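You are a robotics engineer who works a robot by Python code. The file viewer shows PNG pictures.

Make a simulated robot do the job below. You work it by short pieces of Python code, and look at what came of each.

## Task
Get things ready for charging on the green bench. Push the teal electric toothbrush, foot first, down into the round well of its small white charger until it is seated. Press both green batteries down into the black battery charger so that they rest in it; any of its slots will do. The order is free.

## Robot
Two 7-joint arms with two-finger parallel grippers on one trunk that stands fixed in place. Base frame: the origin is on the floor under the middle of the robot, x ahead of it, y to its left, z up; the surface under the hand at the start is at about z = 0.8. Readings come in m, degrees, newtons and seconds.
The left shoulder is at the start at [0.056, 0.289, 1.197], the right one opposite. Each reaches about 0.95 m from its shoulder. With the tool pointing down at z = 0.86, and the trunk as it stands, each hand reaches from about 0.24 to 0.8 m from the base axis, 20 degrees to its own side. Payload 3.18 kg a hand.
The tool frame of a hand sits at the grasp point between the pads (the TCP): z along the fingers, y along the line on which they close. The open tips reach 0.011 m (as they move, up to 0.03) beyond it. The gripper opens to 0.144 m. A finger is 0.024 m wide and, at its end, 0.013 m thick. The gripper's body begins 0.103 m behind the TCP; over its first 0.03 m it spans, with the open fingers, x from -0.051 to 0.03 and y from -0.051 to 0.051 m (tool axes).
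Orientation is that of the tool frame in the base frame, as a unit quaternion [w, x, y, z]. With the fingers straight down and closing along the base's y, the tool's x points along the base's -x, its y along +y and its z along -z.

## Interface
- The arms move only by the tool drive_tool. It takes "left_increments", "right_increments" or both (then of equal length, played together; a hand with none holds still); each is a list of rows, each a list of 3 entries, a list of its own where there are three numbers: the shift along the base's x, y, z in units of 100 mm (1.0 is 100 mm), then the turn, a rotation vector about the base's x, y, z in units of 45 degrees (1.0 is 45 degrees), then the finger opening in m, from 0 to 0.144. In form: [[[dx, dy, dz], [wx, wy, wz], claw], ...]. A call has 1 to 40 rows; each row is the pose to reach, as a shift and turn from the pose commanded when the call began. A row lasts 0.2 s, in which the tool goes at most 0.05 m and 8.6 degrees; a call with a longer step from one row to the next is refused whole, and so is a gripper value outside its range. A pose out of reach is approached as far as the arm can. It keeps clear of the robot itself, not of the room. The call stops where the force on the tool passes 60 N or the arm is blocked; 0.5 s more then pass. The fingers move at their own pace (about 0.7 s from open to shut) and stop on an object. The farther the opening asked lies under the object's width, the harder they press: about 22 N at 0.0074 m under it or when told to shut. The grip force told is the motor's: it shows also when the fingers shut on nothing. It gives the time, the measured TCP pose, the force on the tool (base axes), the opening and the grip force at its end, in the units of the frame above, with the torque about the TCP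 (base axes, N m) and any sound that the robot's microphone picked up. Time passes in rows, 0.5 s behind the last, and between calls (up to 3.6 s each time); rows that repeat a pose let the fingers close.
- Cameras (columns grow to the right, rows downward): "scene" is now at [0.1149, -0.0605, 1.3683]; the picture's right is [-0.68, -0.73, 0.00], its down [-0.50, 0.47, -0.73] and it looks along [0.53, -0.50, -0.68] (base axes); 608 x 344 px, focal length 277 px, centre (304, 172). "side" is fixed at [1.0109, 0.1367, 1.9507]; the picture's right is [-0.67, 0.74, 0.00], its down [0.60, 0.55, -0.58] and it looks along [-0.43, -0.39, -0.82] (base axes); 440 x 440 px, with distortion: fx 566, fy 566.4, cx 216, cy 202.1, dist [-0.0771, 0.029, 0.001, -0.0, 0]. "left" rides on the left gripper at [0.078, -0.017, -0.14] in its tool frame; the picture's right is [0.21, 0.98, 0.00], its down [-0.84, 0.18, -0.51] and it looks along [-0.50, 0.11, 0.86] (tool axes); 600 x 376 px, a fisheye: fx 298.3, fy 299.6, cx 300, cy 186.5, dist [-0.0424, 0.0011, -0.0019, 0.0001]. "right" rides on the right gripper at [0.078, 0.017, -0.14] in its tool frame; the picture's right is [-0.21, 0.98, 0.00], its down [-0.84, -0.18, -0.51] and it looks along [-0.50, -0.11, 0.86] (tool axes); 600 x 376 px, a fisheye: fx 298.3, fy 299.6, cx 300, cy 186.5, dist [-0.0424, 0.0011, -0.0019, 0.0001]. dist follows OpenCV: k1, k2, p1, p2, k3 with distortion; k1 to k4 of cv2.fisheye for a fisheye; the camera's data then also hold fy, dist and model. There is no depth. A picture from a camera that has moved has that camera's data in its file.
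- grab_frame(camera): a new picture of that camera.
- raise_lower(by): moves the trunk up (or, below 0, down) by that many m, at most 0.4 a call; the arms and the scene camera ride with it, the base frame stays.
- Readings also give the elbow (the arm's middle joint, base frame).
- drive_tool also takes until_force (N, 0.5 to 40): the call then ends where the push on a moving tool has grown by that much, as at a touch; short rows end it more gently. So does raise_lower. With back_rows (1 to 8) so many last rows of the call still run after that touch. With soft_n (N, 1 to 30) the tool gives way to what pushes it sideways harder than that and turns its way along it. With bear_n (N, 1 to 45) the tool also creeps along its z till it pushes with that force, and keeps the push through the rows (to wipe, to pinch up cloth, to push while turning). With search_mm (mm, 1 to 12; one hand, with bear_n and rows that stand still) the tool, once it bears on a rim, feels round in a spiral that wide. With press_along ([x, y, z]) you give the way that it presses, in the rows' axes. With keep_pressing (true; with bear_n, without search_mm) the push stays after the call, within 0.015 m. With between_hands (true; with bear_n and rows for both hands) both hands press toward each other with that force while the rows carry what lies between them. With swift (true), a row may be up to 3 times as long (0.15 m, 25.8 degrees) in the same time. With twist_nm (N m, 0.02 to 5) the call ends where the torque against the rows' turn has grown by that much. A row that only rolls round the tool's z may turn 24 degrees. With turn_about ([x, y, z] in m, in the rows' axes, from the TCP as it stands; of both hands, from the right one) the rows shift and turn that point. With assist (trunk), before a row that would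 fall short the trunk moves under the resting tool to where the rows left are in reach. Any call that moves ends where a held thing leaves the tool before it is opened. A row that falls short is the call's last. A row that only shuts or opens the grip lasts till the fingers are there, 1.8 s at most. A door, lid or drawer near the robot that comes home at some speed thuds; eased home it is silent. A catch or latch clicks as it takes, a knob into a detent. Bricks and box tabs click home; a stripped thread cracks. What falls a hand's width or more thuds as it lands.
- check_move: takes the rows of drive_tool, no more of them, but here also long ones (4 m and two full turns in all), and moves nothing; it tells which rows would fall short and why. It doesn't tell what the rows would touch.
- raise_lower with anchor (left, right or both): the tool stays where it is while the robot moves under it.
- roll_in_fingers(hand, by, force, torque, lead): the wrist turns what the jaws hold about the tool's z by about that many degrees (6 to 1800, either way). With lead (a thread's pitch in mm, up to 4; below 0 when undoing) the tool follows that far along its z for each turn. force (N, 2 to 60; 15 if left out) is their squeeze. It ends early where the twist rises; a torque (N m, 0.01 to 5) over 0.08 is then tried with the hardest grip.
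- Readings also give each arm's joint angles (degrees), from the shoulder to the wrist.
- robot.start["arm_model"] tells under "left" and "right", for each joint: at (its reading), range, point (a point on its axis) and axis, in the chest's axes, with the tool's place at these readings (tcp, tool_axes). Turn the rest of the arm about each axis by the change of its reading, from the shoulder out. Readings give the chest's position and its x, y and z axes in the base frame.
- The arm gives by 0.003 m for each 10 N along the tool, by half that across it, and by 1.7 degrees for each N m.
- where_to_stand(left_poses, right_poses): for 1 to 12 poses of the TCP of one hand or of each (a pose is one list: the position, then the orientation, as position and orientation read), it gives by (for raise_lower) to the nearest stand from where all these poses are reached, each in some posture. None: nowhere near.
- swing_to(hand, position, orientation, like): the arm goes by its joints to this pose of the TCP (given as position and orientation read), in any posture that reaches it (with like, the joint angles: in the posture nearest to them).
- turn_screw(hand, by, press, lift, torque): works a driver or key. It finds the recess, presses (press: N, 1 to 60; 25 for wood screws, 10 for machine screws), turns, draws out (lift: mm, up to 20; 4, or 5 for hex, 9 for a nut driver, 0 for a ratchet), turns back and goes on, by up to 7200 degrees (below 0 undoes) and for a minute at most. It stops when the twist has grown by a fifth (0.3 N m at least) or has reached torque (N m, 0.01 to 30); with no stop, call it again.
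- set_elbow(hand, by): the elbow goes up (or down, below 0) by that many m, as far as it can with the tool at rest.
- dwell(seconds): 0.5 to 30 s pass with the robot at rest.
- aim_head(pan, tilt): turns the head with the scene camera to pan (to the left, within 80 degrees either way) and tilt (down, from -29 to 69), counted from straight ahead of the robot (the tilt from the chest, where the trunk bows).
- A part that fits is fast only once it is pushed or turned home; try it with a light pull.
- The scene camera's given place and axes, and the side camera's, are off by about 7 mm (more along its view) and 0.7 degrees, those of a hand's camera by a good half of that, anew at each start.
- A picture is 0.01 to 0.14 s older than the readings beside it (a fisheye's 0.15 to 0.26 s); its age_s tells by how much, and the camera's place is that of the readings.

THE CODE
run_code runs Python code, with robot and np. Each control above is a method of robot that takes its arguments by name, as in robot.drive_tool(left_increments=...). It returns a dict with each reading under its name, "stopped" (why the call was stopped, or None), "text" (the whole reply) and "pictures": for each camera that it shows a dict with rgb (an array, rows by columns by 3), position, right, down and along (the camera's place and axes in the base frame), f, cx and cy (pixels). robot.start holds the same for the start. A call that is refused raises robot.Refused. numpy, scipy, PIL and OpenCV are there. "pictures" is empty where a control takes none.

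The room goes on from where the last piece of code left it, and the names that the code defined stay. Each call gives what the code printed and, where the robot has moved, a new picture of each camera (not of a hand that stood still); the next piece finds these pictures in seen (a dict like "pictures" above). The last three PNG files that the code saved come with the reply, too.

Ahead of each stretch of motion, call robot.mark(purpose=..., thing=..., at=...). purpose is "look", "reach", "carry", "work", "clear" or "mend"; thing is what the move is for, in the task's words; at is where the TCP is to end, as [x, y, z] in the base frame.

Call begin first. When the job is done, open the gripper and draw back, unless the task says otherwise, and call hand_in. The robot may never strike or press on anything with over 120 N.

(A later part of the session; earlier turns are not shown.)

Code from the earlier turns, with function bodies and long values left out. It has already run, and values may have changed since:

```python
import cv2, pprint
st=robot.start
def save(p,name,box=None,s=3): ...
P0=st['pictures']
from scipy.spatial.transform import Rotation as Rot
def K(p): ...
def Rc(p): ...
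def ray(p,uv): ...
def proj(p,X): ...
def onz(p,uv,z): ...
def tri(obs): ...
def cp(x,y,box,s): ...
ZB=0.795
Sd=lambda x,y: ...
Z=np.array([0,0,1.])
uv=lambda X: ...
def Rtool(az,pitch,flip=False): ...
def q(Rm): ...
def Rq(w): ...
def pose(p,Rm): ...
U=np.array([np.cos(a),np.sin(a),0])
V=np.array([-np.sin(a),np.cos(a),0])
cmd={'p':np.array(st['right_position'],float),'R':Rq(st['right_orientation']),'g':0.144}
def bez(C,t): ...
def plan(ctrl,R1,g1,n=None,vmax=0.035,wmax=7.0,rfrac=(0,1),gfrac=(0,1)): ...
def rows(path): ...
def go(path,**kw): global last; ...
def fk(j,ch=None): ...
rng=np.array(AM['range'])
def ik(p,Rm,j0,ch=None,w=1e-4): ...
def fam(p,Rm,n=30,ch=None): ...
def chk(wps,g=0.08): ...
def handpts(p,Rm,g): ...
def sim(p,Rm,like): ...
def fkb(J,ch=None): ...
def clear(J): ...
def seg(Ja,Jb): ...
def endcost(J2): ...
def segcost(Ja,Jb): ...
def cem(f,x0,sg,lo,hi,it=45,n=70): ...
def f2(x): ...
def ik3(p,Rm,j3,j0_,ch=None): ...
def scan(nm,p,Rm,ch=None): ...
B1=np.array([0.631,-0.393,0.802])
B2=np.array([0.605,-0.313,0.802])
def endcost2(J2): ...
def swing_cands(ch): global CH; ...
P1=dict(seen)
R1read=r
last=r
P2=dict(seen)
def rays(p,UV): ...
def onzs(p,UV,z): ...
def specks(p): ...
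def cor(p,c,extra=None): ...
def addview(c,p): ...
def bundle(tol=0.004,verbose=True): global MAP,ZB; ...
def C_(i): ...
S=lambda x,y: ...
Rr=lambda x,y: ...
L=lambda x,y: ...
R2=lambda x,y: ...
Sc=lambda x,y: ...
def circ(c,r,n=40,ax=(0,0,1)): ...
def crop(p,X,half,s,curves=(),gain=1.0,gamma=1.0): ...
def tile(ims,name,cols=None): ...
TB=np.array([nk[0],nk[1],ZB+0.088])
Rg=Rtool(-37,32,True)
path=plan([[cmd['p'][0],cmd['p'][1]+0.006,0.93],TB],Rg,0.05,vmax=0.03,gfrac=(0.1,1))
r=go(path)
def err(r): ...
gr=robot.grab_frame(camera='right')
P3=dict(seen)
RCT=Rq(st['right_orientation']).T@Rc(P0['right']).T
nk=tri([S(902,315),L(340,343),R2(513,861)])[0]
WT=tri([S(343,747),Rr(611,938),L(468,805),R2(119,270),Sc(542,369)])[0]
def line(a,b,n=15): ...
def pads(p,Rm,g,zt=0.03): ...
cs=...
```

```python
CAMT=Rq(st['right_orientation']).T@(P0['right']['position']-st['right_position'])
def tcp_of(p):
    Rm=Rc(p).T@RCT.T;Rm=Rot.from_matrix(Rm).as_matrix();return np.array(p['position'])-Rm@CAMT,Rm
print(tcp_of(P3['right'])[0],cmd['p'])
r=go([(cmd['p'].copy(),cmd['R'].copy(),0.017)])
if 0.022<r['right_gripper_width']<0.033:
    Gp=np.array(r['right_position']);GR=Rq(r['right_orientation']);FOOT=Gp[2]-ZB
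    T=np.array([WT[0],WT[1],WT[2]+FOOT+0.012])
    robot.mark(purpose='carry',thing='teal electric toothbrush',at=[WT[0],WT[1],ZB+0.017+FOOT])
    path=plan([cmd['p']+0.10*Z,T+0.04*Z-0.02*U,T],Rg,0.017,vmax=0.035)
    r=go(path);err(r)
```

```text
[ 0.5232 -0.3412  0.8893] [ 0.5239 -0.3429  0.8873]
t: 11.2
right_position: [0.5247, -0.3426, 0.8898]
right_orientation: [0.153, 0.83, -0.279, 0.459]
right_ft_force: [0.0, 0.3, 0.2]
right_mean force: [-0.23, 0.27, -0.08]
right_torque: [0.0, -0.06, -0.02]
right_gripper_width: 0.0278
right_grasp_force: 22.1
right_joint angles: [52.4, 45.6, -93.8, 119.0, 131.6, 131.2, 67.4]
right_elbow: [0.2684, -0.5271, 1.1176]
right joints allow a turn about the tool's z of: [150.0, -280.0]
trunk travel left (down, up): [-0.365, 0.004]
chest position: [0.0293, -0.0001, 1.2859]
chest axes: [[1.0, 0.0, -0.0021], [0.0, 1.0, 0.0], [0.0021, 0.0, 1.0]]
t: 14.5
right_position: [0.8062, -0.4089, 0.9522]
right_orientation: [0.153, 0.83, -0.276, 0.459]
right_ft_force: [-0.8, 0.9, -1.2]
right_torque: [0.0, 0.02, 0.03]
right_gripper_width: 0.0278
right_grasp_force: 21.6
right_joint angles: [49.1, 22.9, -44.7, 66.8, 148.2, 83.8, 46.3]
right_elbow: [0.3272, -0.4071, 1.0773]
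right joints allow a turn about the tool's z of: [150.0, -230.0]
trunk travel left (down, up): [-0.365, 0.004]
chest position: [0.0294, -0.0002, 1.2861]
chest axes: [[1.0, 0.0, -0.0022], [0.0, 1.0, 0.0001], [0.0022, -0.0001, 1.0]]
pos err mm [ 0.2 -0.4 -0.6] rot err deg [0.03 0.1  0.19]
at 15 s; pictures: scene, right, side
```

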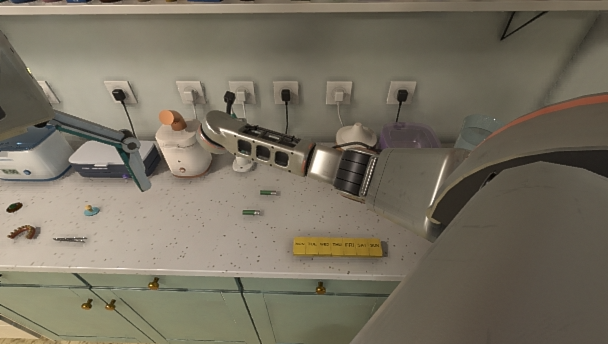

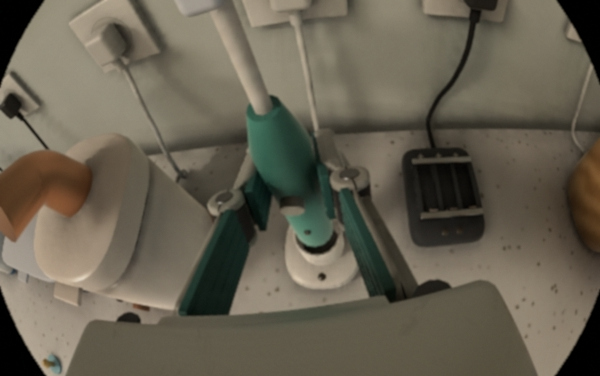

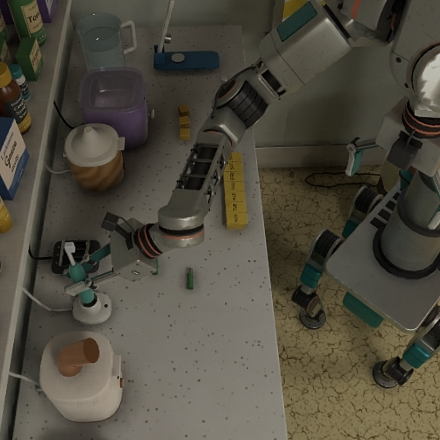

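```python
P4=dict(seen);P4['right']=robot.grab_frame(camera='right')['pictures']['right']
addview('right',P4['right']);bundle()
print(tcp_of(P4['right'])[0],last['right_position'],tcp_of(P2['right'])[0],tcp_of(P1['right'])[0],R1read['right_position'])
nk=tri([S(902,315),L(340,343),R2(513,861)])[0];WT=tri([S(343,747),Rr(611,938),L(468,805),R2(119,270),Sc(542,369)])[0];print(nk,WT)
def carry_pt(X,pa,pb): return pb['position']+((np.array(X)-pa['position'])@Rc(pa).T)@Rc(pb)
ft=carry_pt([nk[0],nk[1],ZB],C_(8),C_(9));nn=carry_pt(nk,C_(8),C_(9));print('foot',ft,'neck',nn)
cs=[circ(ft,0.0147),circ(nn,0.0075),circ(WT,0.0208)]
tile([crop(C_(9),WT,40,10,cs),crop(cor(P4['side'],'side'),WT+0.05*Z,40,10,cs,1.4)],'a.png')
tile([crop(C_(9),[0.745,-0.54,0.82],56,9,(),1.6,0.7),crop(C_(9),nn,56,9,cs)],'b.png')
```

```text
side [ -1.5   1.6 -11.2] [-0.12  0.46 -0.28] sd [2.4 2.4 2.2]
scene [ 0.2 -0.3 13.8] [ 0.01 -0.52  0.61] sd [1.3 1.6 2.5]
left [ 1.7  3.2 -1.9] [-0.33  0.44  0.63] sd [1.1 1.  2.5]
right [3.6 3.4 1.3] [-0.18  0.06  0.36] sd [0.4 0.4 2.5]
ZB 0.7957 0.0023 median px 0.05904129390937385 [(131, 0), (88, 42), (86, 69), (51, 45), (66, 66), (74, 70), (87, 75), (63, 61), (123, 110), (31, 20)]
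[ 0.8056 -0.4074  0.9539] [0.8062, -0.4089, 0.9522] [ 0.5111 -0.3414  1.0715] [ 0.4194 -0.5424  1.194 ] [0.4212, -0.5392, 1.1941]
[ 0.5251 -0.3421  0.9407] [ 0.8066 -0.4083  0.8468]
foot [ 0.8066 -0.4067  0.8604] neck [ 0.8074 -0.4077  1.0054]
at 15 s; pictures: a.png
```

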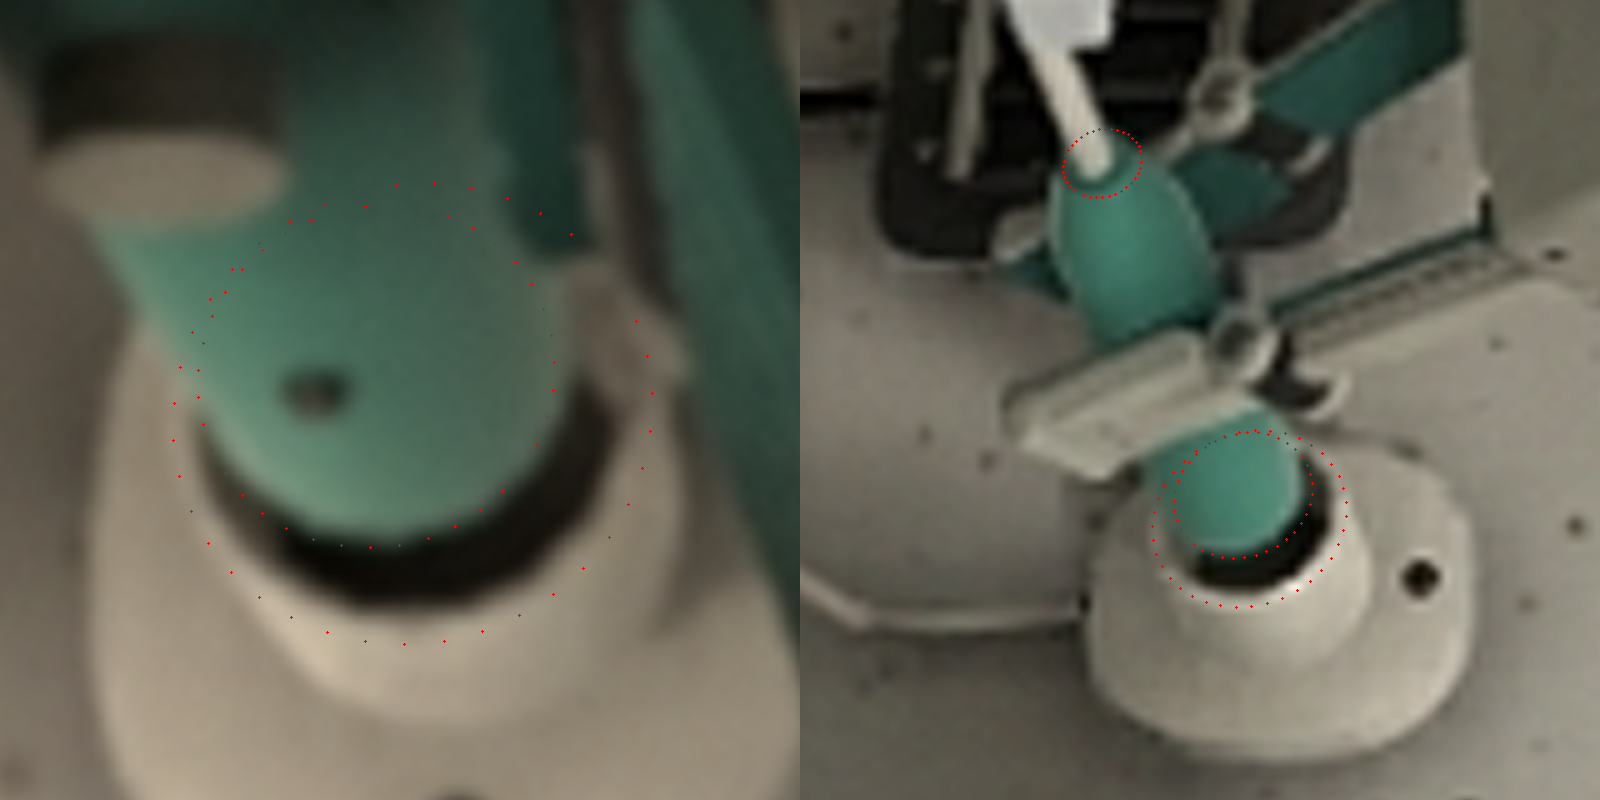

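```python
p0=cmd['p'].copy();print(p0)
robot.mark(purpose='work',thing='teal electric toothbrush',at=(p0-0.048*Z).tolist())
path=[(p0-d*Z,cmd['R'].copy(),0.017) for d in np.arange(0.004,0.0601,0.004)]
r=go(path,until_force=15)
print('foot z',r['right_position'][2]-0.9522+0.8604)
```

```text
[ 0.806  -0.4085  0.9528]
t: 18.1
right_position: [0.8065, -0.4104, 0.9084]
right_orientation: [0.155, 0.828, -0.276, 0.463]
right_ft_force: [-0.2, -0.4, 1.4]
right_torque: [-0.05, -0.03, -0.01]
right_gripper_width: 0.0278
right_grasp_force: 21.4
right_joint angles: [46.3, 20.2, -42.9, 61.0, 145.8, 76.5, 51.2]
right_elbow: [0.3166, -0.3937, 1.0596]
right joints allow a turn about the tool's z of: [140.0, -240.0]
trunk travel left (down, up): [-0.366, 0.003]
chest position: [0.0289, 0.0001, 1.2861]
chest axes: [[1.0, 0.0, -0.0017], [0.0, 1.0, -0.0002], [0.0017, 0.0002, 1.0]]
stopped in row 15 (right hand): the force on the tool changed by as much as was asked; the commanded pose now lies on the row's line, as far along as the tool got
foot z 0.8166
at 18 s; pictures: scene, right, side
```

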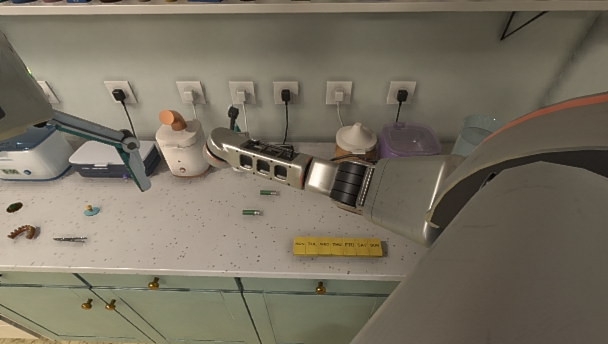

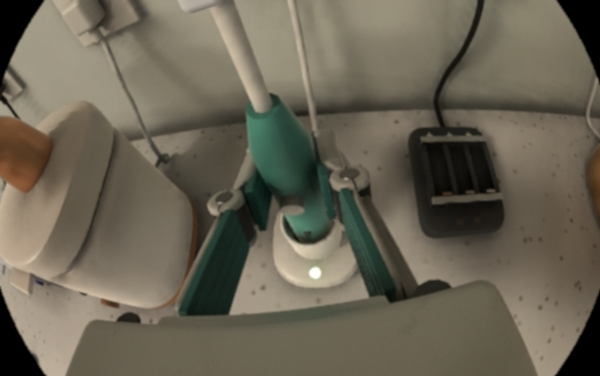

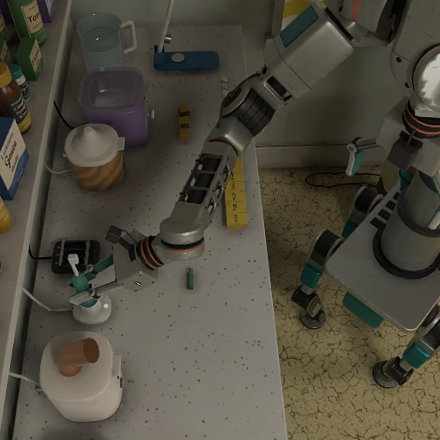

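View /workdir/runs/start0/b.png

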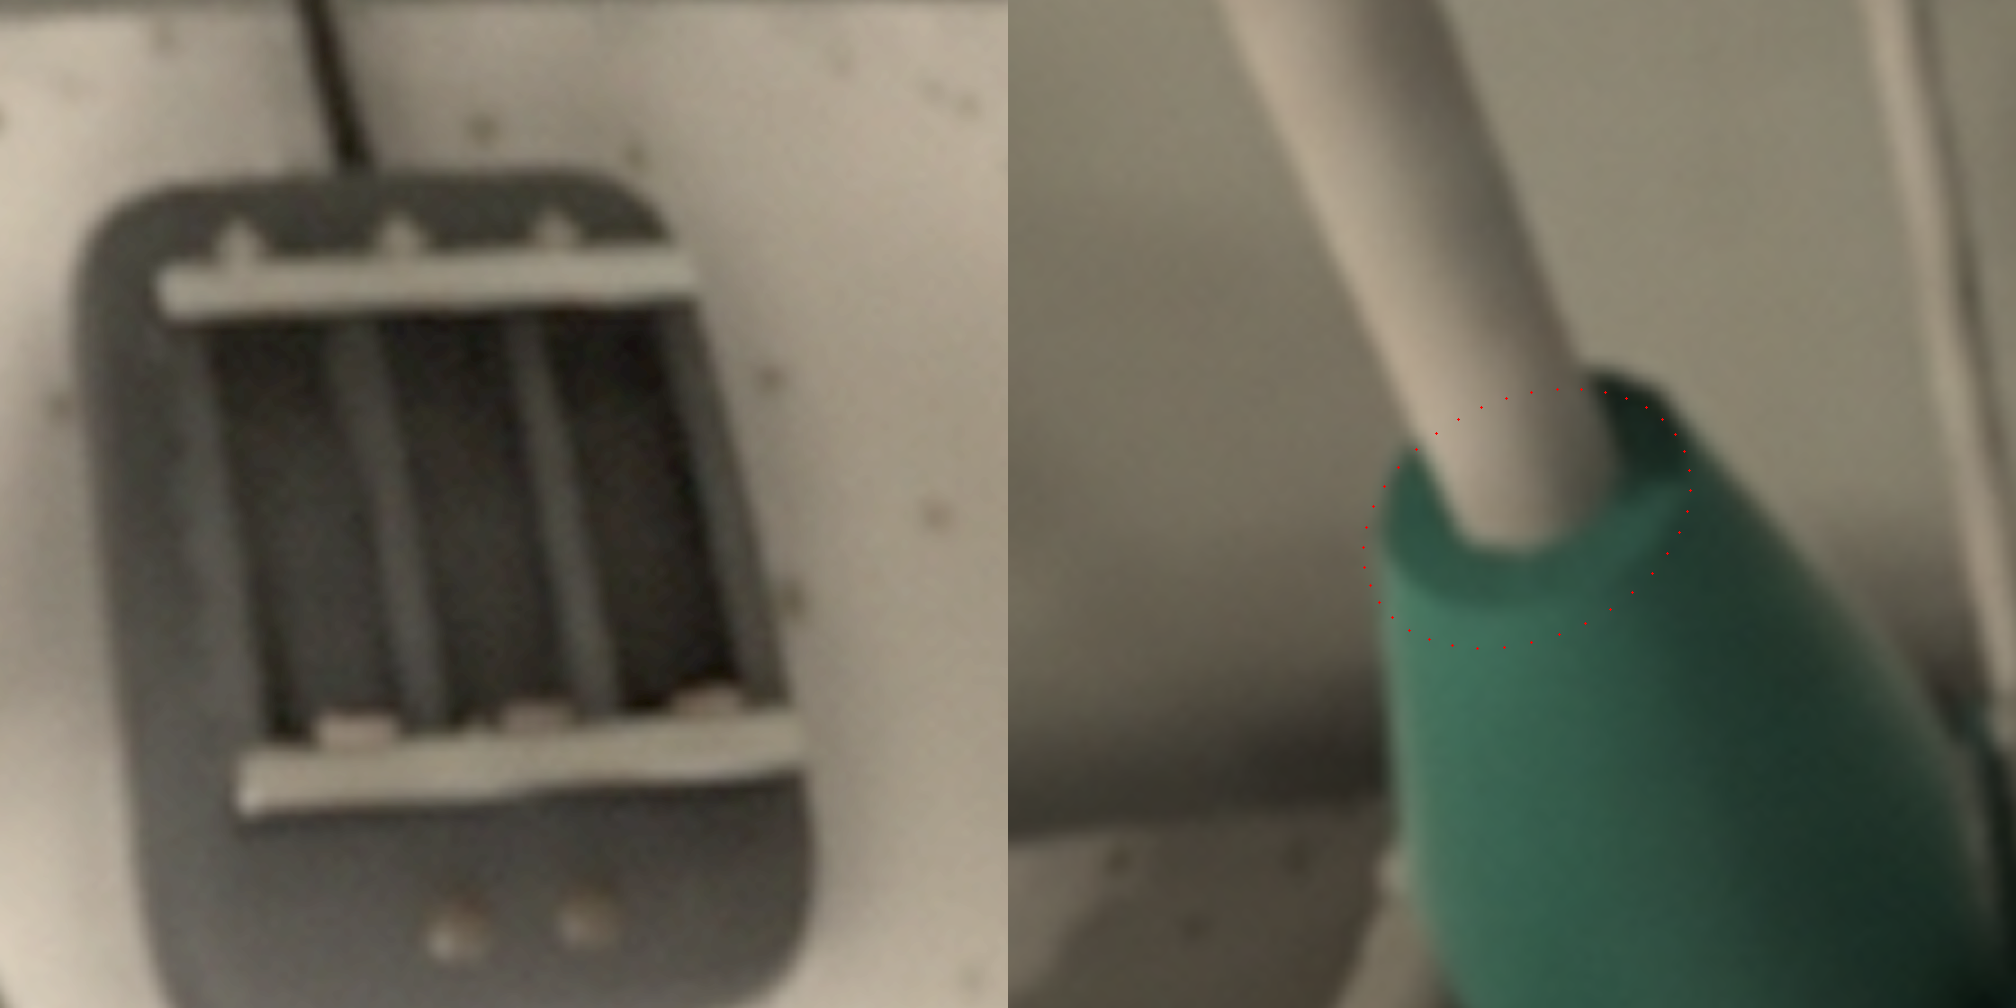

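```python
P5=dict(seen);P5['right']=robot.grab_frame(camera='right')['pictures']['right']
addview('right',P5['right'])
print('foot',carry_pt([nk[0],nk[1],ZB],C_(8),C_(10)))
r=go([(cmd['p'].copy(),cmd['R'].copy(),0.017)]*4,bear_n=20,press_along=[0,0,-1])
pp=robot.grab_frame(camera='right')['pictures']['right']
print('foot',carry_pt([nk[0],nk[1],ZB],C_(8),cor(pp,'right')))
tile([crop(C_(0),WT-0.015*Z,24,12,[circ(WT-d*Z,0.0175) for d in (0,0.031)],1.5),crop(C_(10),WT,72,4),crop(cor(pp,'right'),WT,72,4)],'c.png')
```

```text
foot [ 0.8086 -0.4092  0.8151]
t: 19.1
right_position: [0.8065, -0.4099, 0.9082]
right_orientation: [0.156, 0.827, -0.274, 0.465]
right_ft_force: [-3.0, -2.0, 18.5]
right_mean force: [-1.05, -1.1, 11.55]
right_torque: [-0.1, 0.08, 0.0]
right_gripper_width: 0.0278
right_grasp_force: 21.9
right_joint angles: [46.3, 19.8, -42.6, 60.4, 145.4, 75.9, 51.3]
right_elbow: [0.3204, -0.392, 1.0608]
right joints allow a turn about the tool's z of: [140.0, -240.0]
trunk travel left (down, up): [-0.366, 0.003]
chest position: [0.0288, 0.0002, 1.2857]
chest axes: [[1.0, 0.0, -0.0004], [0.0, 1.0, -0.0006], [0.0004, 0.0006, 1.0]]
foot [ 0.8081 -0.4079  0.8152]
at 19 s; pictures: scene, side, c.png
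```

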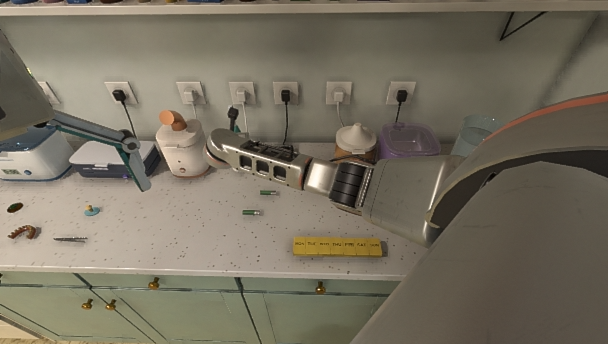

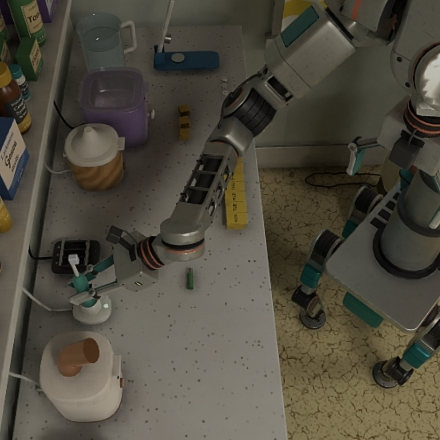

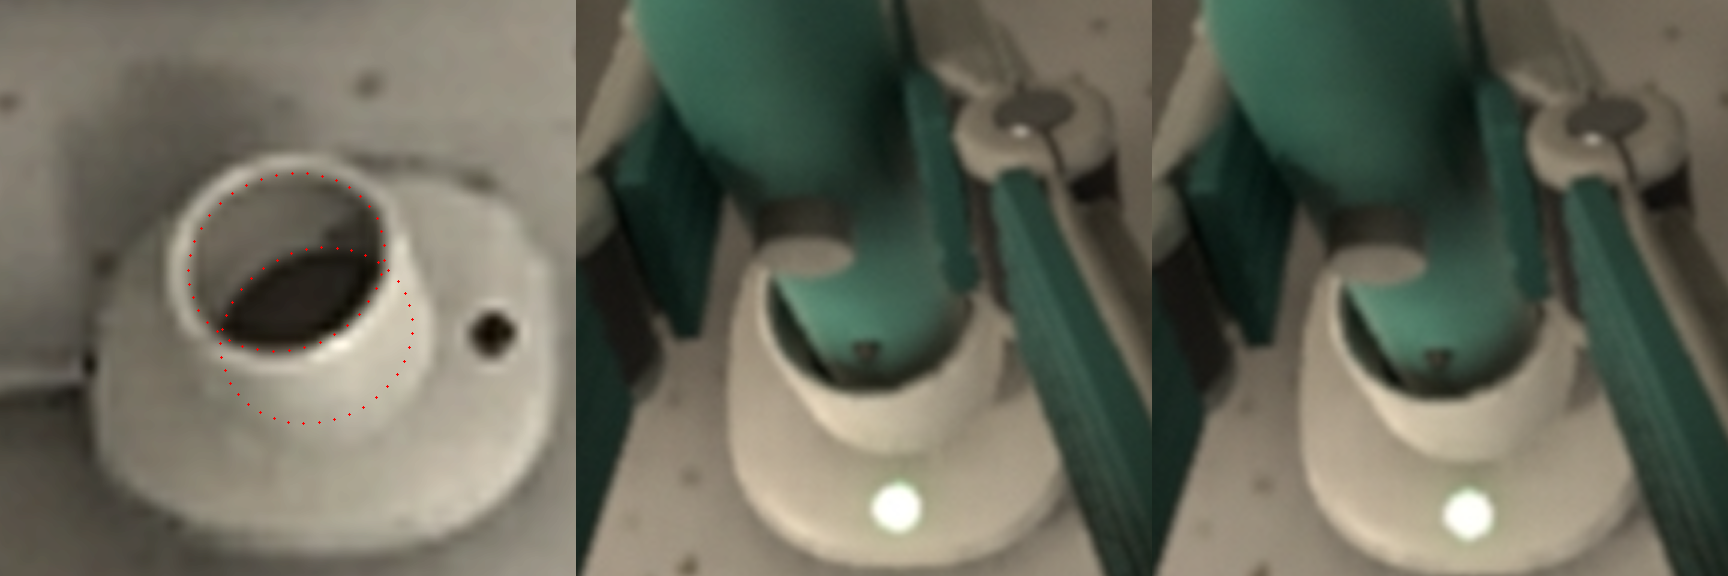

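```python
bundle(verbose=False)
def W(u,v,z): return u*U+v*V+z*Z
def ortho(p,u0,v0,z,half=0.06,res=0.0002,gain=1.7,gamma=0.7,grid=0.01):
    n=int(2*half/res);a=(np.arange(n)+.5)*res-half
    uu,vv=np.meshgrid(u0-a,v0-a,indexing='ij');X=uu[...,None]*U+vv[...,None]*V+z*Z
    m=proj(p,X.reshape(-1,3)).reshape(n,n,2).astype(np.float32)
    im=cv2.remap(p['rgb'],m[...,0],m[...,1],cv2.INTER_CUBIC);im=np.clip(255*(im/255.*gain)**gamma,0,255).astype(np.uint8)
    for gu in np.arange(-half,half+1e-6,grid):
        for gv in np.arange(-half,half+1e-6,grid):cv2.circle(im,(int((gv+half)/res),int((gu+half)/res)),1,(255,0,0),-1)
    return im
tile([ortho(C_(i),0.905,0.15,0.83) for i in (9,10,1,0,6,8)],'chg1.png',3)
tile([crop(C_(10),W(.905,.15,.82),64,9,(),1.7,0.7)],'chg2.png')
```

```text
ZB 0.7968 0.0023 median px 0.05781000959412097 [(131, 0), (88, 42), (86, 69), (51, 45), (66, 66), (74, 70), (87, 75), (63, 61), (123, 110), (31, 20), (31, 23)]
at 19 s; pictures: chg1.png, chg2.png
```

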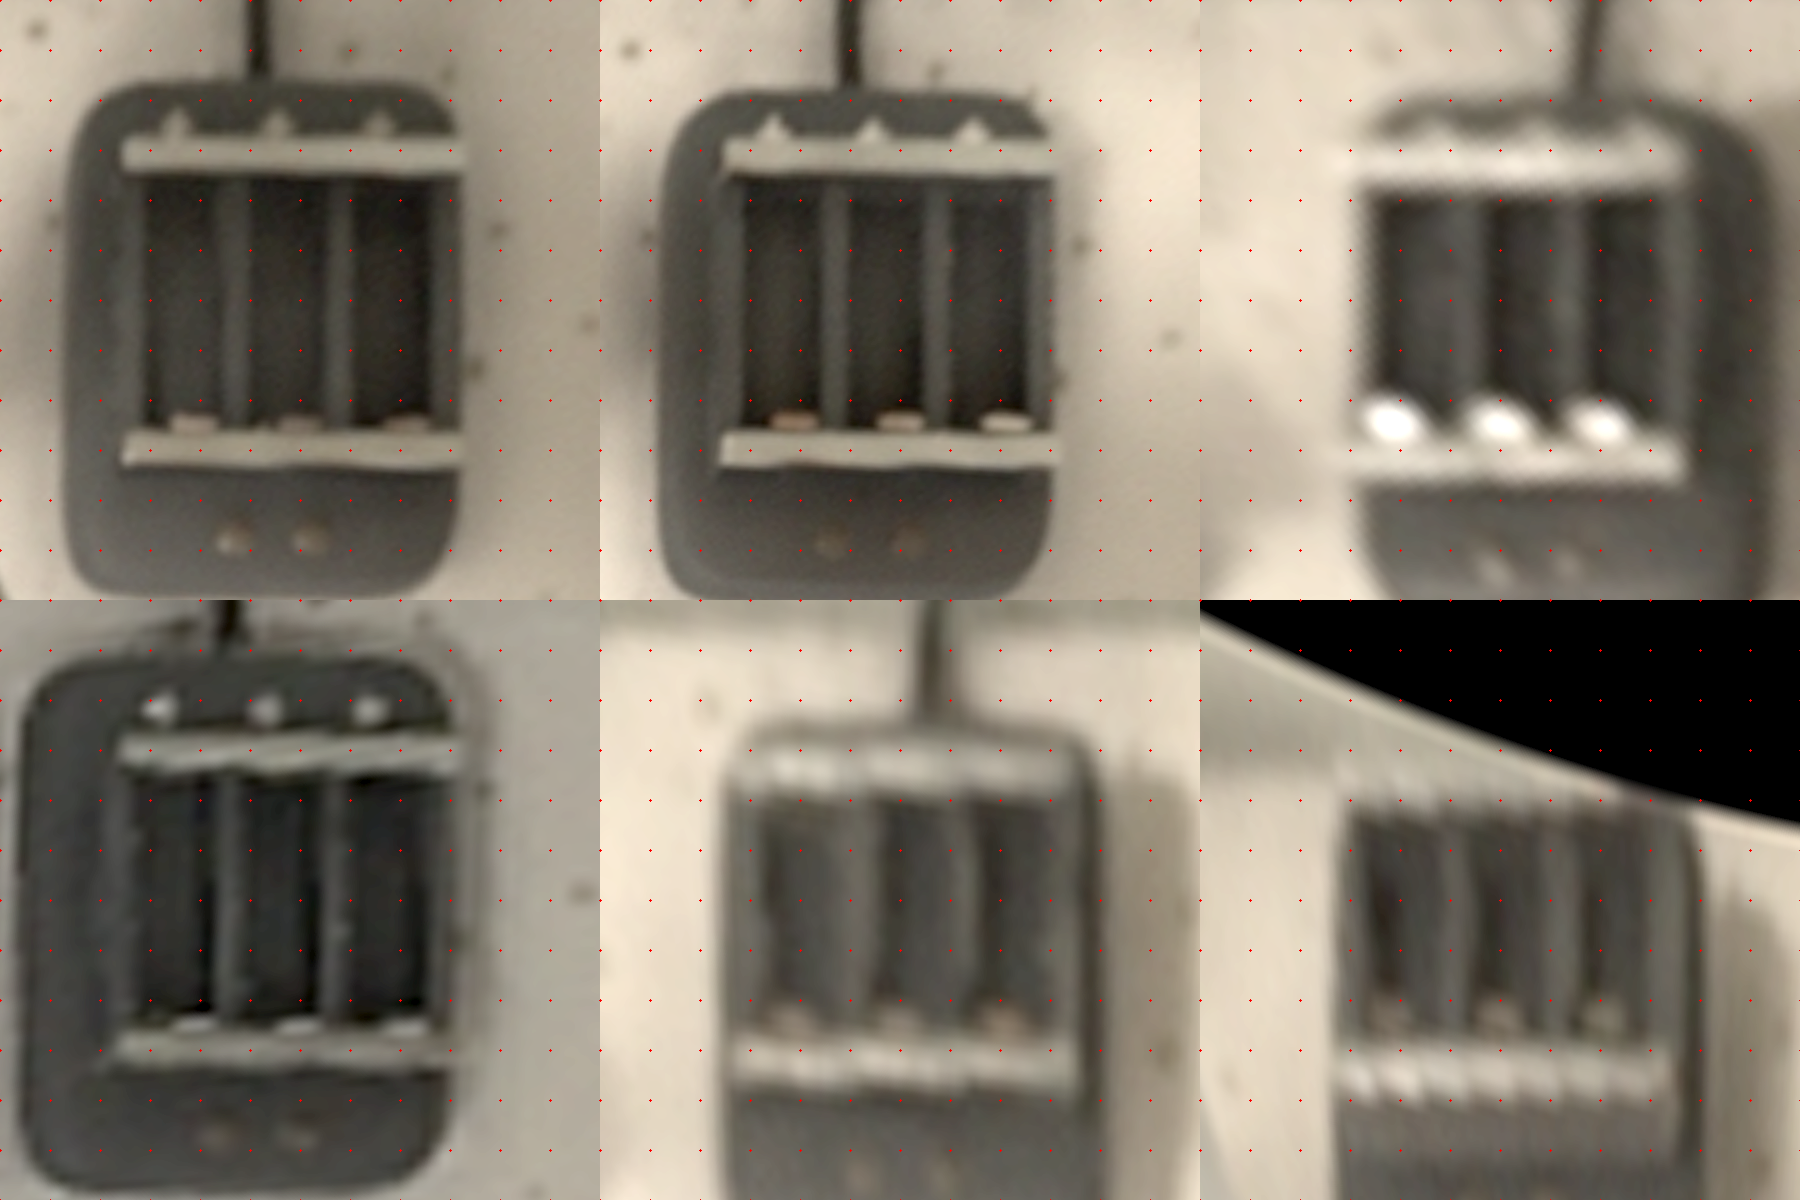

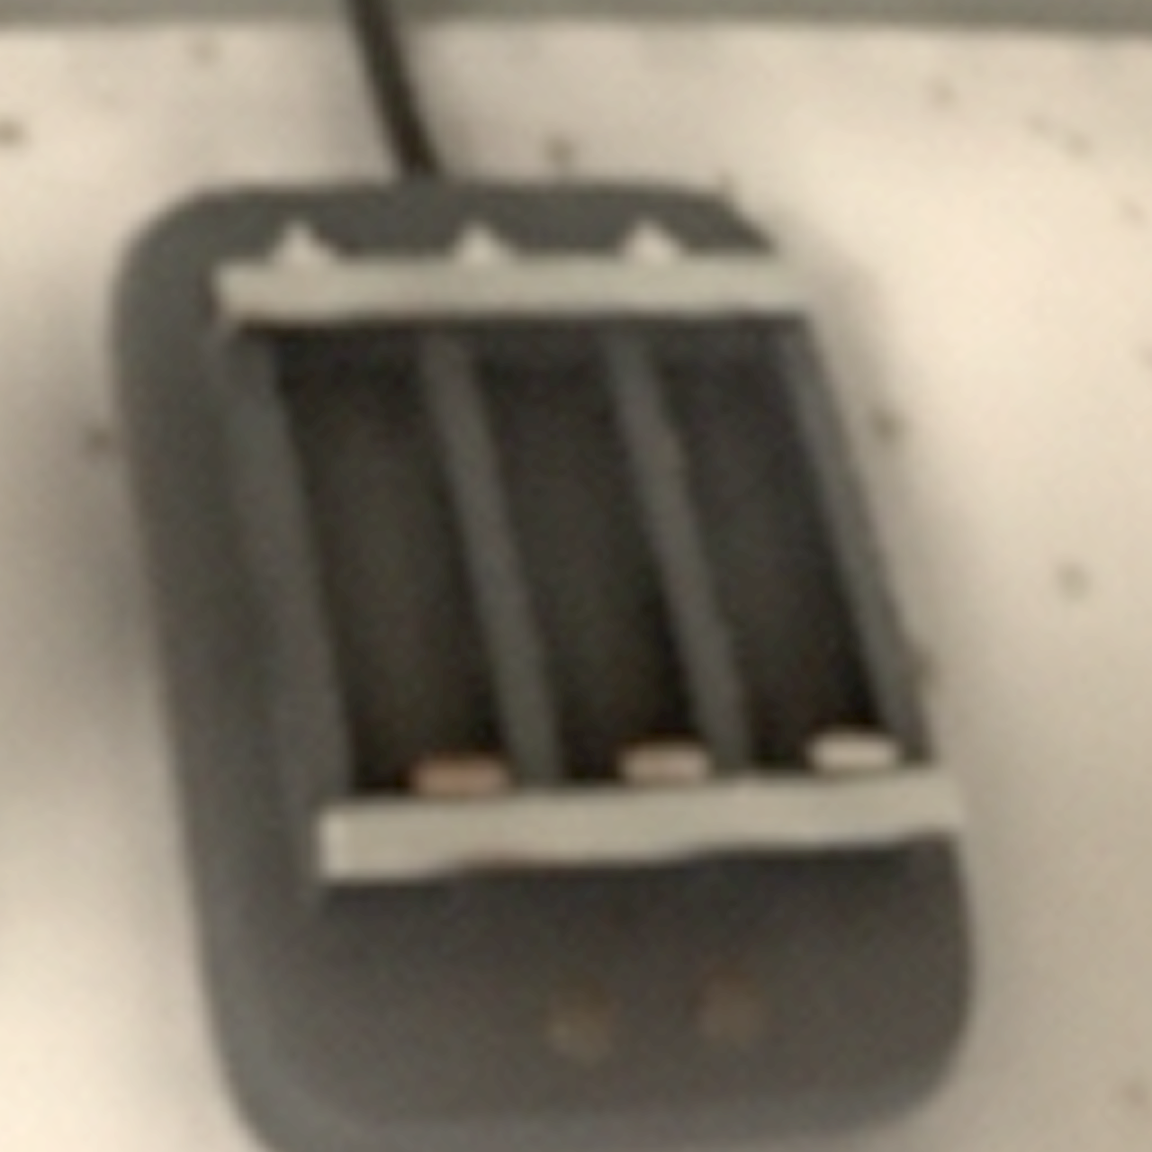

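```python
tile([ortho(C_(i),0.69,0.17,ZB+0.007,half=0.07,res=0.0002,gain=1.2,gamma=0.9) for i in (6,0)],'bat1.png',2)
CH={'p':np.array(last['chest position']),'R':np.array(last['chest axes']).T}
def scan2(p,Rm,ch):
    o=[]
    for j3 in range(-75,46,15):
        j=ik3(np.array(p),Rm,j3,[45,10,0,60,130,120,40],ch)
        if j is not None:
            j[6]=(j[6]+180)%360-180
            if np.all(j>rng[:,0]) and np.all(j<rng[:,1]) and j[5]>0 and j[1]>-8:o.append(j)
    return [(int(j[2]),int(j[4]),int(j[5])) for j in o],(int(o[0][3]) if o else None)
for dz in (0,-0.03,-0.06):
  ch={'p':CH['p']+dz*Z,'R':CH['R']}
  for lean in (15,20,25):
    print('dz',dz,'lean',lean)
    for nm,X,az in(('b1',B1,-135),('b1up',B1+.03*Z,-135),('b2',B2,-135),('b2up',B2+.03*Z,-135),('s1',W(.905,.171,.825),-45),('s3',W(.905,.129,.825),-45)):
        Rm=Rtool(az,90-lean,True);print('   ',nm,scan2(X-0.025*Rm[:,2],Rm,ch))
```

```text
dz 0 lean 15
    b1 ([(-30, 157, 128), (-15, 140, 131), (0, 123, 131), (15, 109, 128), (30, 97, 122)], 44)
    b1up ([(-30, 153, 136), (-15, 134, 140), (0, 117, 140), (15, 103, 136), (30, 91, 129)], 49)
    b2 ([(-30, 147, 140), (-15, 127, 144), (0, 110, 143)], 57)
    b2up ([(-30, 141, 149), (-15, 118, 155), (0, 101, 153)], 60)
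    s1 ([], None)
    s3 ([(0, 155, 89), (15, 141, 89), (30, 128, 87), (45, 114, 84)], 28)
dz 0 lean 20
    b1 ([(-30, 153, 126), (-15, 136, 128), (0, 121, 127), (15, 107, 124), (30, 94, 120)], 34)
    b1up ([(-30, 148, 136), (-15, 130, 138), (0, 114, 137), (15, 100, 133), (30, 88, 127)], 40)
    b2 ([(-45, 162, 136), (-30, 142, 142), (-15, 123, 144), (0, 107, 142)], 48)
    b2up ([(-45, 157, 144), (-30, 134, 152), (-15, 113, 156), (0, 98, 152)], 53)
    s1 ([(0, 151, 83), (15, 138, 82), (30, 125, 80), (45, 112, 77)], 26)
    s3 ([(0, 153, 92), (15, 139, 91), (30, 127, 88), (45, 115, 84)], 41)
dz 0 lean 25
    b1 ([], None)
    b1up ([(-45, 163, 128), (-30, 146, 131), (-15, 130, 131), (0, 114, 130), (15, 101, 128), (30, 87, 124), (45, 75, 119)], 26)
    b2 ([(-45, 158, 136), (-30, 139, 139), (-15, 122, 140), (0, 106, 138)], 37)
    b2up ([(-45, 152, 146), (-30, 130, 151), (-15, 112, 153), (0, 97, 149)], 43)
    s1 ([(-15, 161, 85), (0, 148, 85), (15, 136, 83), (30, 124, 80), (45, 112, 76)], 39)
    s3 ([(-15, 163, 90), (0, 150, 90), (15, 138, 89), (30, 126, 86), (45, 115, 80)], 50)
dz -0.03 lean 15
    b1 ([(-30, 153, 136), (-15, 134, 140), (0, 117, 140), (15, 103, 136), (30, 91, 129)], 49)
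    b1up ([(-30, 148, 144), (-15, 127, 149), (0, 109, 149), (15, 96, 144)], 53)
    b2 ([(-30, 141, 149), (-15, 118, 155), (0, 101, 153)], 60)
    b2up ([(-45, 161, 147), (-30, 133, 161)], 63)
    s1 ([], None)
    s3 ([(0, 152, 97), (15, 138, 97), (30, 125, 94), (45, 112, 91)], 35)
dz -0.03 lean 20
    b1 ([(-30, 148, 136), (-15, 130, 138), (0, 114, 137), (15, 100, 133), (30, 88, 127)], 40)
    b1up ([(-45, 162, 139), (-30, 142, 145), (-15, 123, 148), (0, 106, 147), (15, 93, 141), (30, 83, 134)], 45)
    b2 ([(-45, 157, 144), (-30, 134, 152), (-15, 113, 156), (0, 98, 152)], 53)
    b2up ([(-45, 152, 153)], 56)
    s1 ([(-15, 163, 90), (0, 149, 91), (15, 136, 90), (30, 123, 87), (45, 110, 83)], 34)
    s3 ([(0, 150, 98), (15, 137, 97), (30, 124, 94), (45, 112, 89)], 46)
dz -0.03 lean 25
    b1 ([(-45, 163, 128), (-30, 146, 131), (-15, 130, 131), (0, 114, 130), (15, 101, 128), (30, 87, 124), (45, 75, 119)], 26)
    b1up ([(-45, 157, 138), (-30, 139, 142), (-15, 121, 143), (0, 106, 141), (15, 93, 137), (30, 81, 132)], 34)
    b2 ([(-45, 152, 146), (-30, 130, 151), (-15, 112, 153), (0, 97, 149)], 43)
    b2up ([(-45, 144, 156), (0, 84, 163)], 48)
    s1 ([(-15, 159, 91), (0, 146, 91), (15, 134, 89), (30, 122, 86), (45, 110, 81)], 44)
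    s3 ([(-15, 162, 96), (0, 148, 96), (15, 136, 95), (30, 124, 91), (45, 113, 85)], 54)
dz -0.06 lean 15
    b1 ([(-30, 148, 144), (-15, 127, 149), (0, 109, 149), (15, 96, 144)], 53)
    b1up ([(-30, 142, 153), (-15, 118, 160), (0, 99, 161), (15, 88, 153)], 55)
    b2 ([(-45, 161, 147), (-30, 133, 161)], 63)
    b2up ([(-45, 156, 156)], 66)
    s1 ([(0, 150, 92), (15, 136, 92), (30, 122, 90), (45, 108, 88)], 22)
    s3 ([(0, 150, 104), (15, 135, 103), (30, 122, 100), (45, 109, 96)], 39)
dz -0.06 lean 20
    b1 ([(-45, 162, 139), (-30, 142, 145), (-15, 123, 148), (0, 106, 147), (15, 93, 141), (30, 83, 134)], 45)
    b1up ([(-45, 157, 147), (-30, 134, 155), (-15, 113, 160), (0, 96, 158), (15, 85, 150)], 48)
    b2 ([(-45, 152, 153)], 56)
    b2up ([], None)
    s1 ([(-15, 161, 97), (0, 146, 97), (15, 133, 96), (30, 120, 93), (45, 108, 88)], 39)
    s3 ([(-15, 162, 102), (0, 148, 104), (15, 134, 103), (30, 121, 99), (45, 109, 94)], 50)
dz -0.06 lean 25
    b1 ([(-45, 157, 138), (-30, 139, 142), (-15, 121, 143), (0, 106, 141), (15, 93, 137), (30, 81, 132)], 34)
    b1up ([(-45, 151, 148), (-30, 130, 153), (-15, 112, 155), (0, 97, 152), (15, 85, 146), (30, 75, 138)], 39)
    b2 ([(-45, 144, 156), (0, 84, 163)], 48)
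    b2up ([], None)
    s1 ([(-15, 158, 97), (0, 144, 97), (15, 131, 95), (30, 119, 91), (45, 108, 85)], 48)
    s3 ([(-15, 160, 101), (0, 146, 102), (15, 133, 100), (30, 121, 96), (45, 110, 90)], 57)
at 19 s; pictures: bat1.png
```

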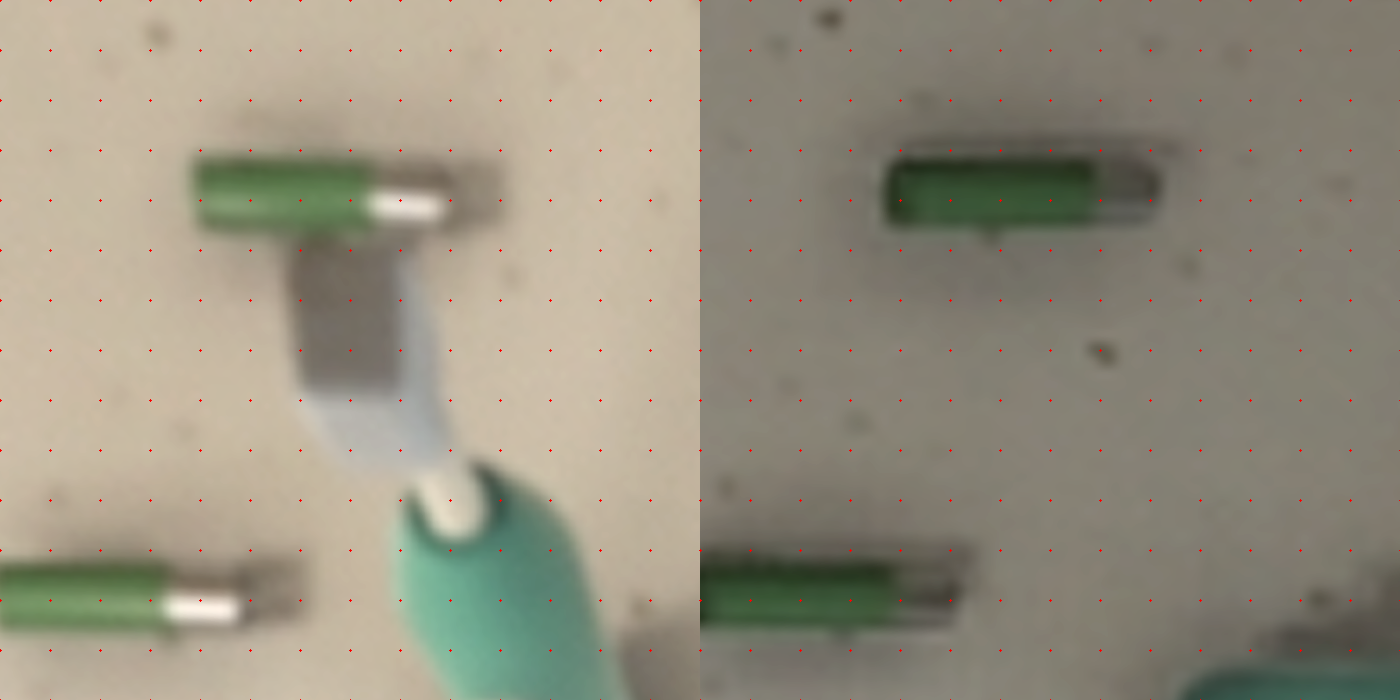

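```python
def toolcam(p):
    o=dict(p);o['position']=CAMT.copy();o['right'],o['down'],o['along']=RCT.T;return cor(o,'right')
def xplane(p,x0=0.012,res=0.0002):
    zz,yy=np.meshgrid(0.04-(np.arange(450)+.5)*res,-0.1+(np.arange(1000)+.5)*res,indexing='ij')
    X=np.stack([np.full_like(zz,x0),yy,zz],-1);m=proj(toolcam(p),X.reshape(-1,3)).reshape(450,1000,2).astype(np.float32)
    im=cv2.remap(p['rgb'],m[...,0],m[...,1],cv2.INTER_CUBIC);im=np.clip(255*(im/255.*1.3)**.8,0,255).astype(np.uint8)
    for a_ in range(0,1001,50):
        for b_ in range(0,451,50):cv2.circle(im,(a_,b_),1,(255,0,0),-1)
    return im
tile([xplane(p) for p in (P2['right'],P3['right'],P4['right'])],'fing.png',1)
B1=W(0.7212,0.1757,ZB+0.0072);B2=W(0.6406,0.2158,ZB+0.0072)
Rp=Rtool(-135,69,True);Rc_=Rtool(-45,69,True)
back=cmd['p']-0.09*Rtool(-37,0)[:,2]
chk([(back,cmd['R']),(B1-0.06*Rp[:,2],Rp),(B1-0.027*Rp[:,2],Rp),(B1-0.027*Rp[:,2]+0.04*Z,Rp),(W(.905,.129,.86)-0.027*Rc_[:,2],Rc_),(W(.905,.129,.825)-0.027*Rc_[:,2],Rc_),(W(.905,.129,.86)-0.027*Rc_[:,2],Rc_),(B2-0.06*Rp[:,2],Rp),(B2-0.027*Rp[:,2],Rp),(B2-0.027*Rp[:,2]+0.04*Z,Rp),(W(.905,.171,.86)-0.027*Rc_[:,2],Rc_),(W(.905,.171,.82)-0.027*Rc_[:,2],Rc_)],0.03)
```

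```text
every row is in reach
at 19 s; pictures: scene, side, fing.png
```

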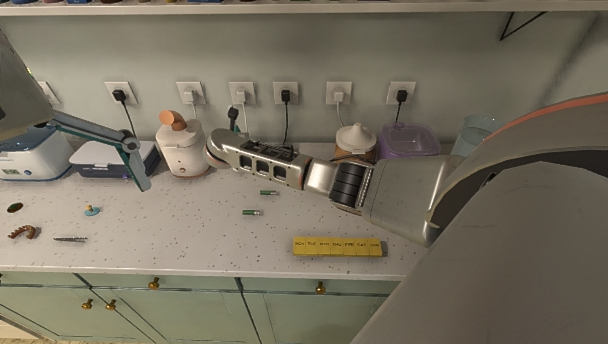

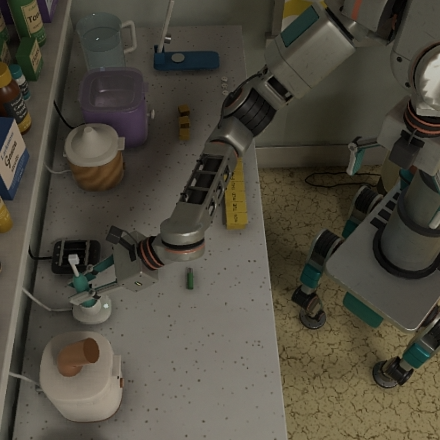

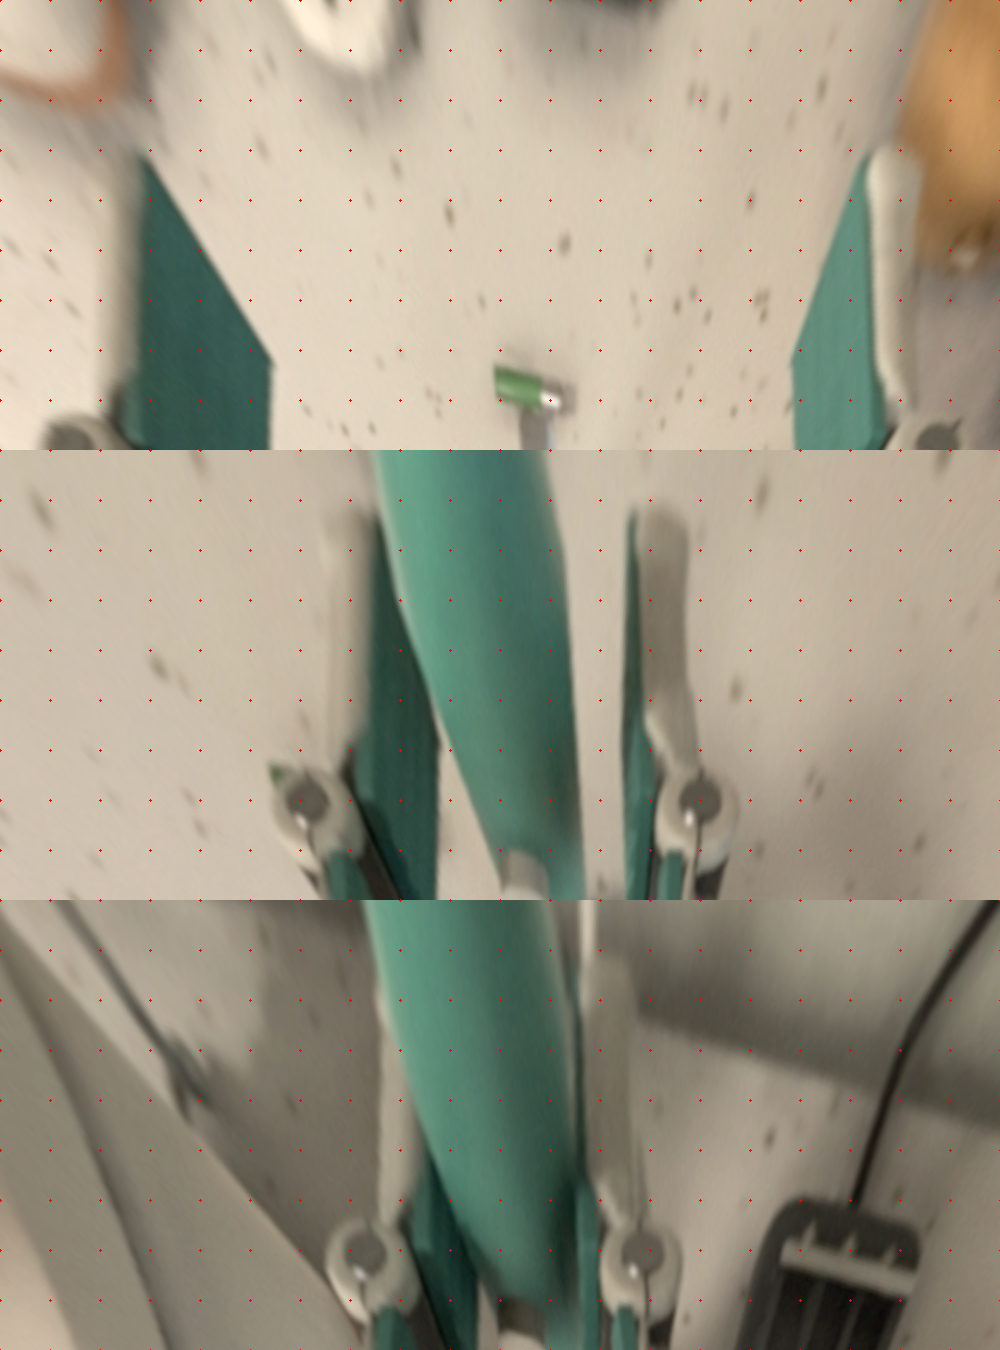

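```python
COR=np.array([-0.012,0,0.0277]);RBAT=0.0072
def bat_tcp(B,d,Rm): return B-0.010*d-0.0045*Z-Rm@COR
G1=bat_tcp(B1,-V,Rp);print(G1)
def hp_dense(g):
    a=[[x,sg*(g/2+y),z] for x in(-.012,.012) for sg in(-1,1) for y,z in((0,.029),(.013,.029),(0,0),(.015,0),(0,-.03),(.024,-.03),(.024,-.07))]
    a+=[[x,y,z] for x in(-.051,0,.03) for y in(-.051,0,.051) for z in(-.103,-.15,-.2)]+[[x,y,z] for x in(.055,.11) for y in(-.012,.045) for z in(-.125,-.175)]
    a+=[[.065*np.cos(t),.065*np.sin(t),z] for t in np.linspace(0,6.28,12) for z in(-.23,-.28)]
    return np.array(a)
def tbclear(path):
    o=[]
    for p,Rm,g in path:
        H=p+hp_dense(g)@Rm.T
        o.append(round(float(np.hypot(np.maximum(np.linalg.norm(H[:,:2]-WT[:2],axis=1)-0.015,0),np.maximum(H[:,2]-1.04,0)).min()),3))
    return o
h=Rtool(-37,0)[:,2]
sv=dict(cmd);cmd['g']=0.055
pa=plan([cmd['p']-0.10*h,G1+0.08*Z,G1+0.035*Z],Rp,0.036,rfrac=(0.2,1),gfrac=(0.5,1),wmax=8.0)
cmd.update(sv)
path=[(cmd['p'].copy(),cmd['R'].copy(),0.055)]+pa
print(len(path),tbclear(path));print(robot.check_move(right_increments=rows(path))['text'])
```

```text
[ 0.6404 -0.3796  0.8296]
24 [0.012, 0.011, 0.011, 0.011, 0.01, 0.009, 0.008, 0.007, 0.008, 0.014, 0.017, 0.025, 0.036, 0.049, 0.064, 0.076, 0.084, 0.09, 0.094, 0.093, 0.088, 0.082, 0.076, 0.069]
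every row is in reach
at 19 s; pictures: scene, side
```

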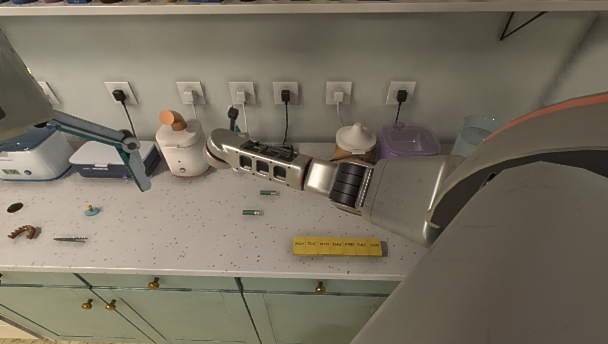

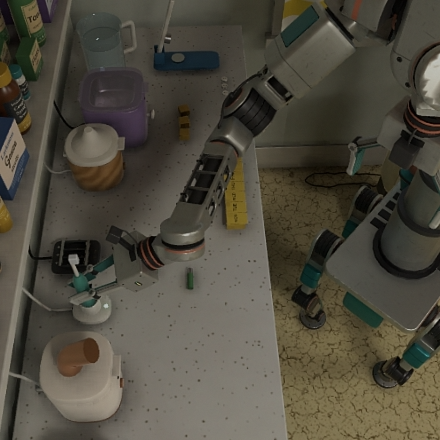

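```python
robot.mark(purpose='clear',thing='teal electric toothbrush',at=cmd['p'].tolist())
r=go([(cmd['p'].copy(),cmd['R'].copy(),0.062)])
path=plan([cmd['p']-0.11*h,G1+0.08*Z,G1+0.03*Z],Rp,0.036,rfrac=(0.24,1),gfrac=(0.5,1),wmax=8.2)
print(len(path),min(tbclear(path)));t=robot.check_move(right_increments=rows(path))['text'];print(t)
if 'every row' in t:
    robot.mark(purpose='reach',thing='first green battery',at=G1.tolist())
    r=go(path);err(r)
```

```text
t: 21.4
right_position: [0.8066, -0.4099, 0.9083]
right_orientation: [0.156, 0.828, -0.273, 0.464]
right_ft_force: [0.1, 0.3, -0.2]
right_mean force: [-0.1, -0.19, 0.09]
right_torque: [-0.02, 0.0, -0.02]
right_gripper_width: 0.0617
right_grasp_force: 0.0
right_joint angles: [46.1, 19.9, -42.5, 61.0, 145.0, 76.5, 51.0]
right_elbow: [0.3152, -0.3908, 1.0586]
right joints allow a turn about the tool's z of: [140.0, -240.0]
trunk travel left (down, up): [-0.366, 0.004]
chest position: [0.031, 0.0011, 1.2871]
chest axes: [[1.0, 0.0, -0.0021], [0.0, 1.0, 0.0], [0.0021, 0.0, 1.0]]
23 0.012
every row is in reach
t: 26.7
right_position: [0.6405, -0.3789, 0.8468]
right_orientation: [-0.164, -0.375, 0.91, -0.067]
right_ft_force: [0.6, 0.5, -0.2]
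right_torque: [0.01, 0.03, 0.0]
right_gripper_width: 0.0366
right_grasp_force: 0.0
right_joint angles: [55.8, 8.1, -17.4, 37.1, 135.0, 134.8, 86.8]
right_elbow: [0.3667, -0.3319, 1.1064]
right joints allow a turn about the tool's z of: [90.0, -270.0]
trunk travel left (down, up): [-0.366, 0.004]
chest position: [0.031, 0.0011, 1.287]
chest axes: [[1.0, 0.0, -0.0021], [0.0, 1.0, 0.0], [0.0021, 0.0, 1.0]]
pos err mm [  0.1   0.7 -12.8] rot err deg [ 0.46 -0.38 -0.22]
at 27 s; pictures: scene, right, side
```

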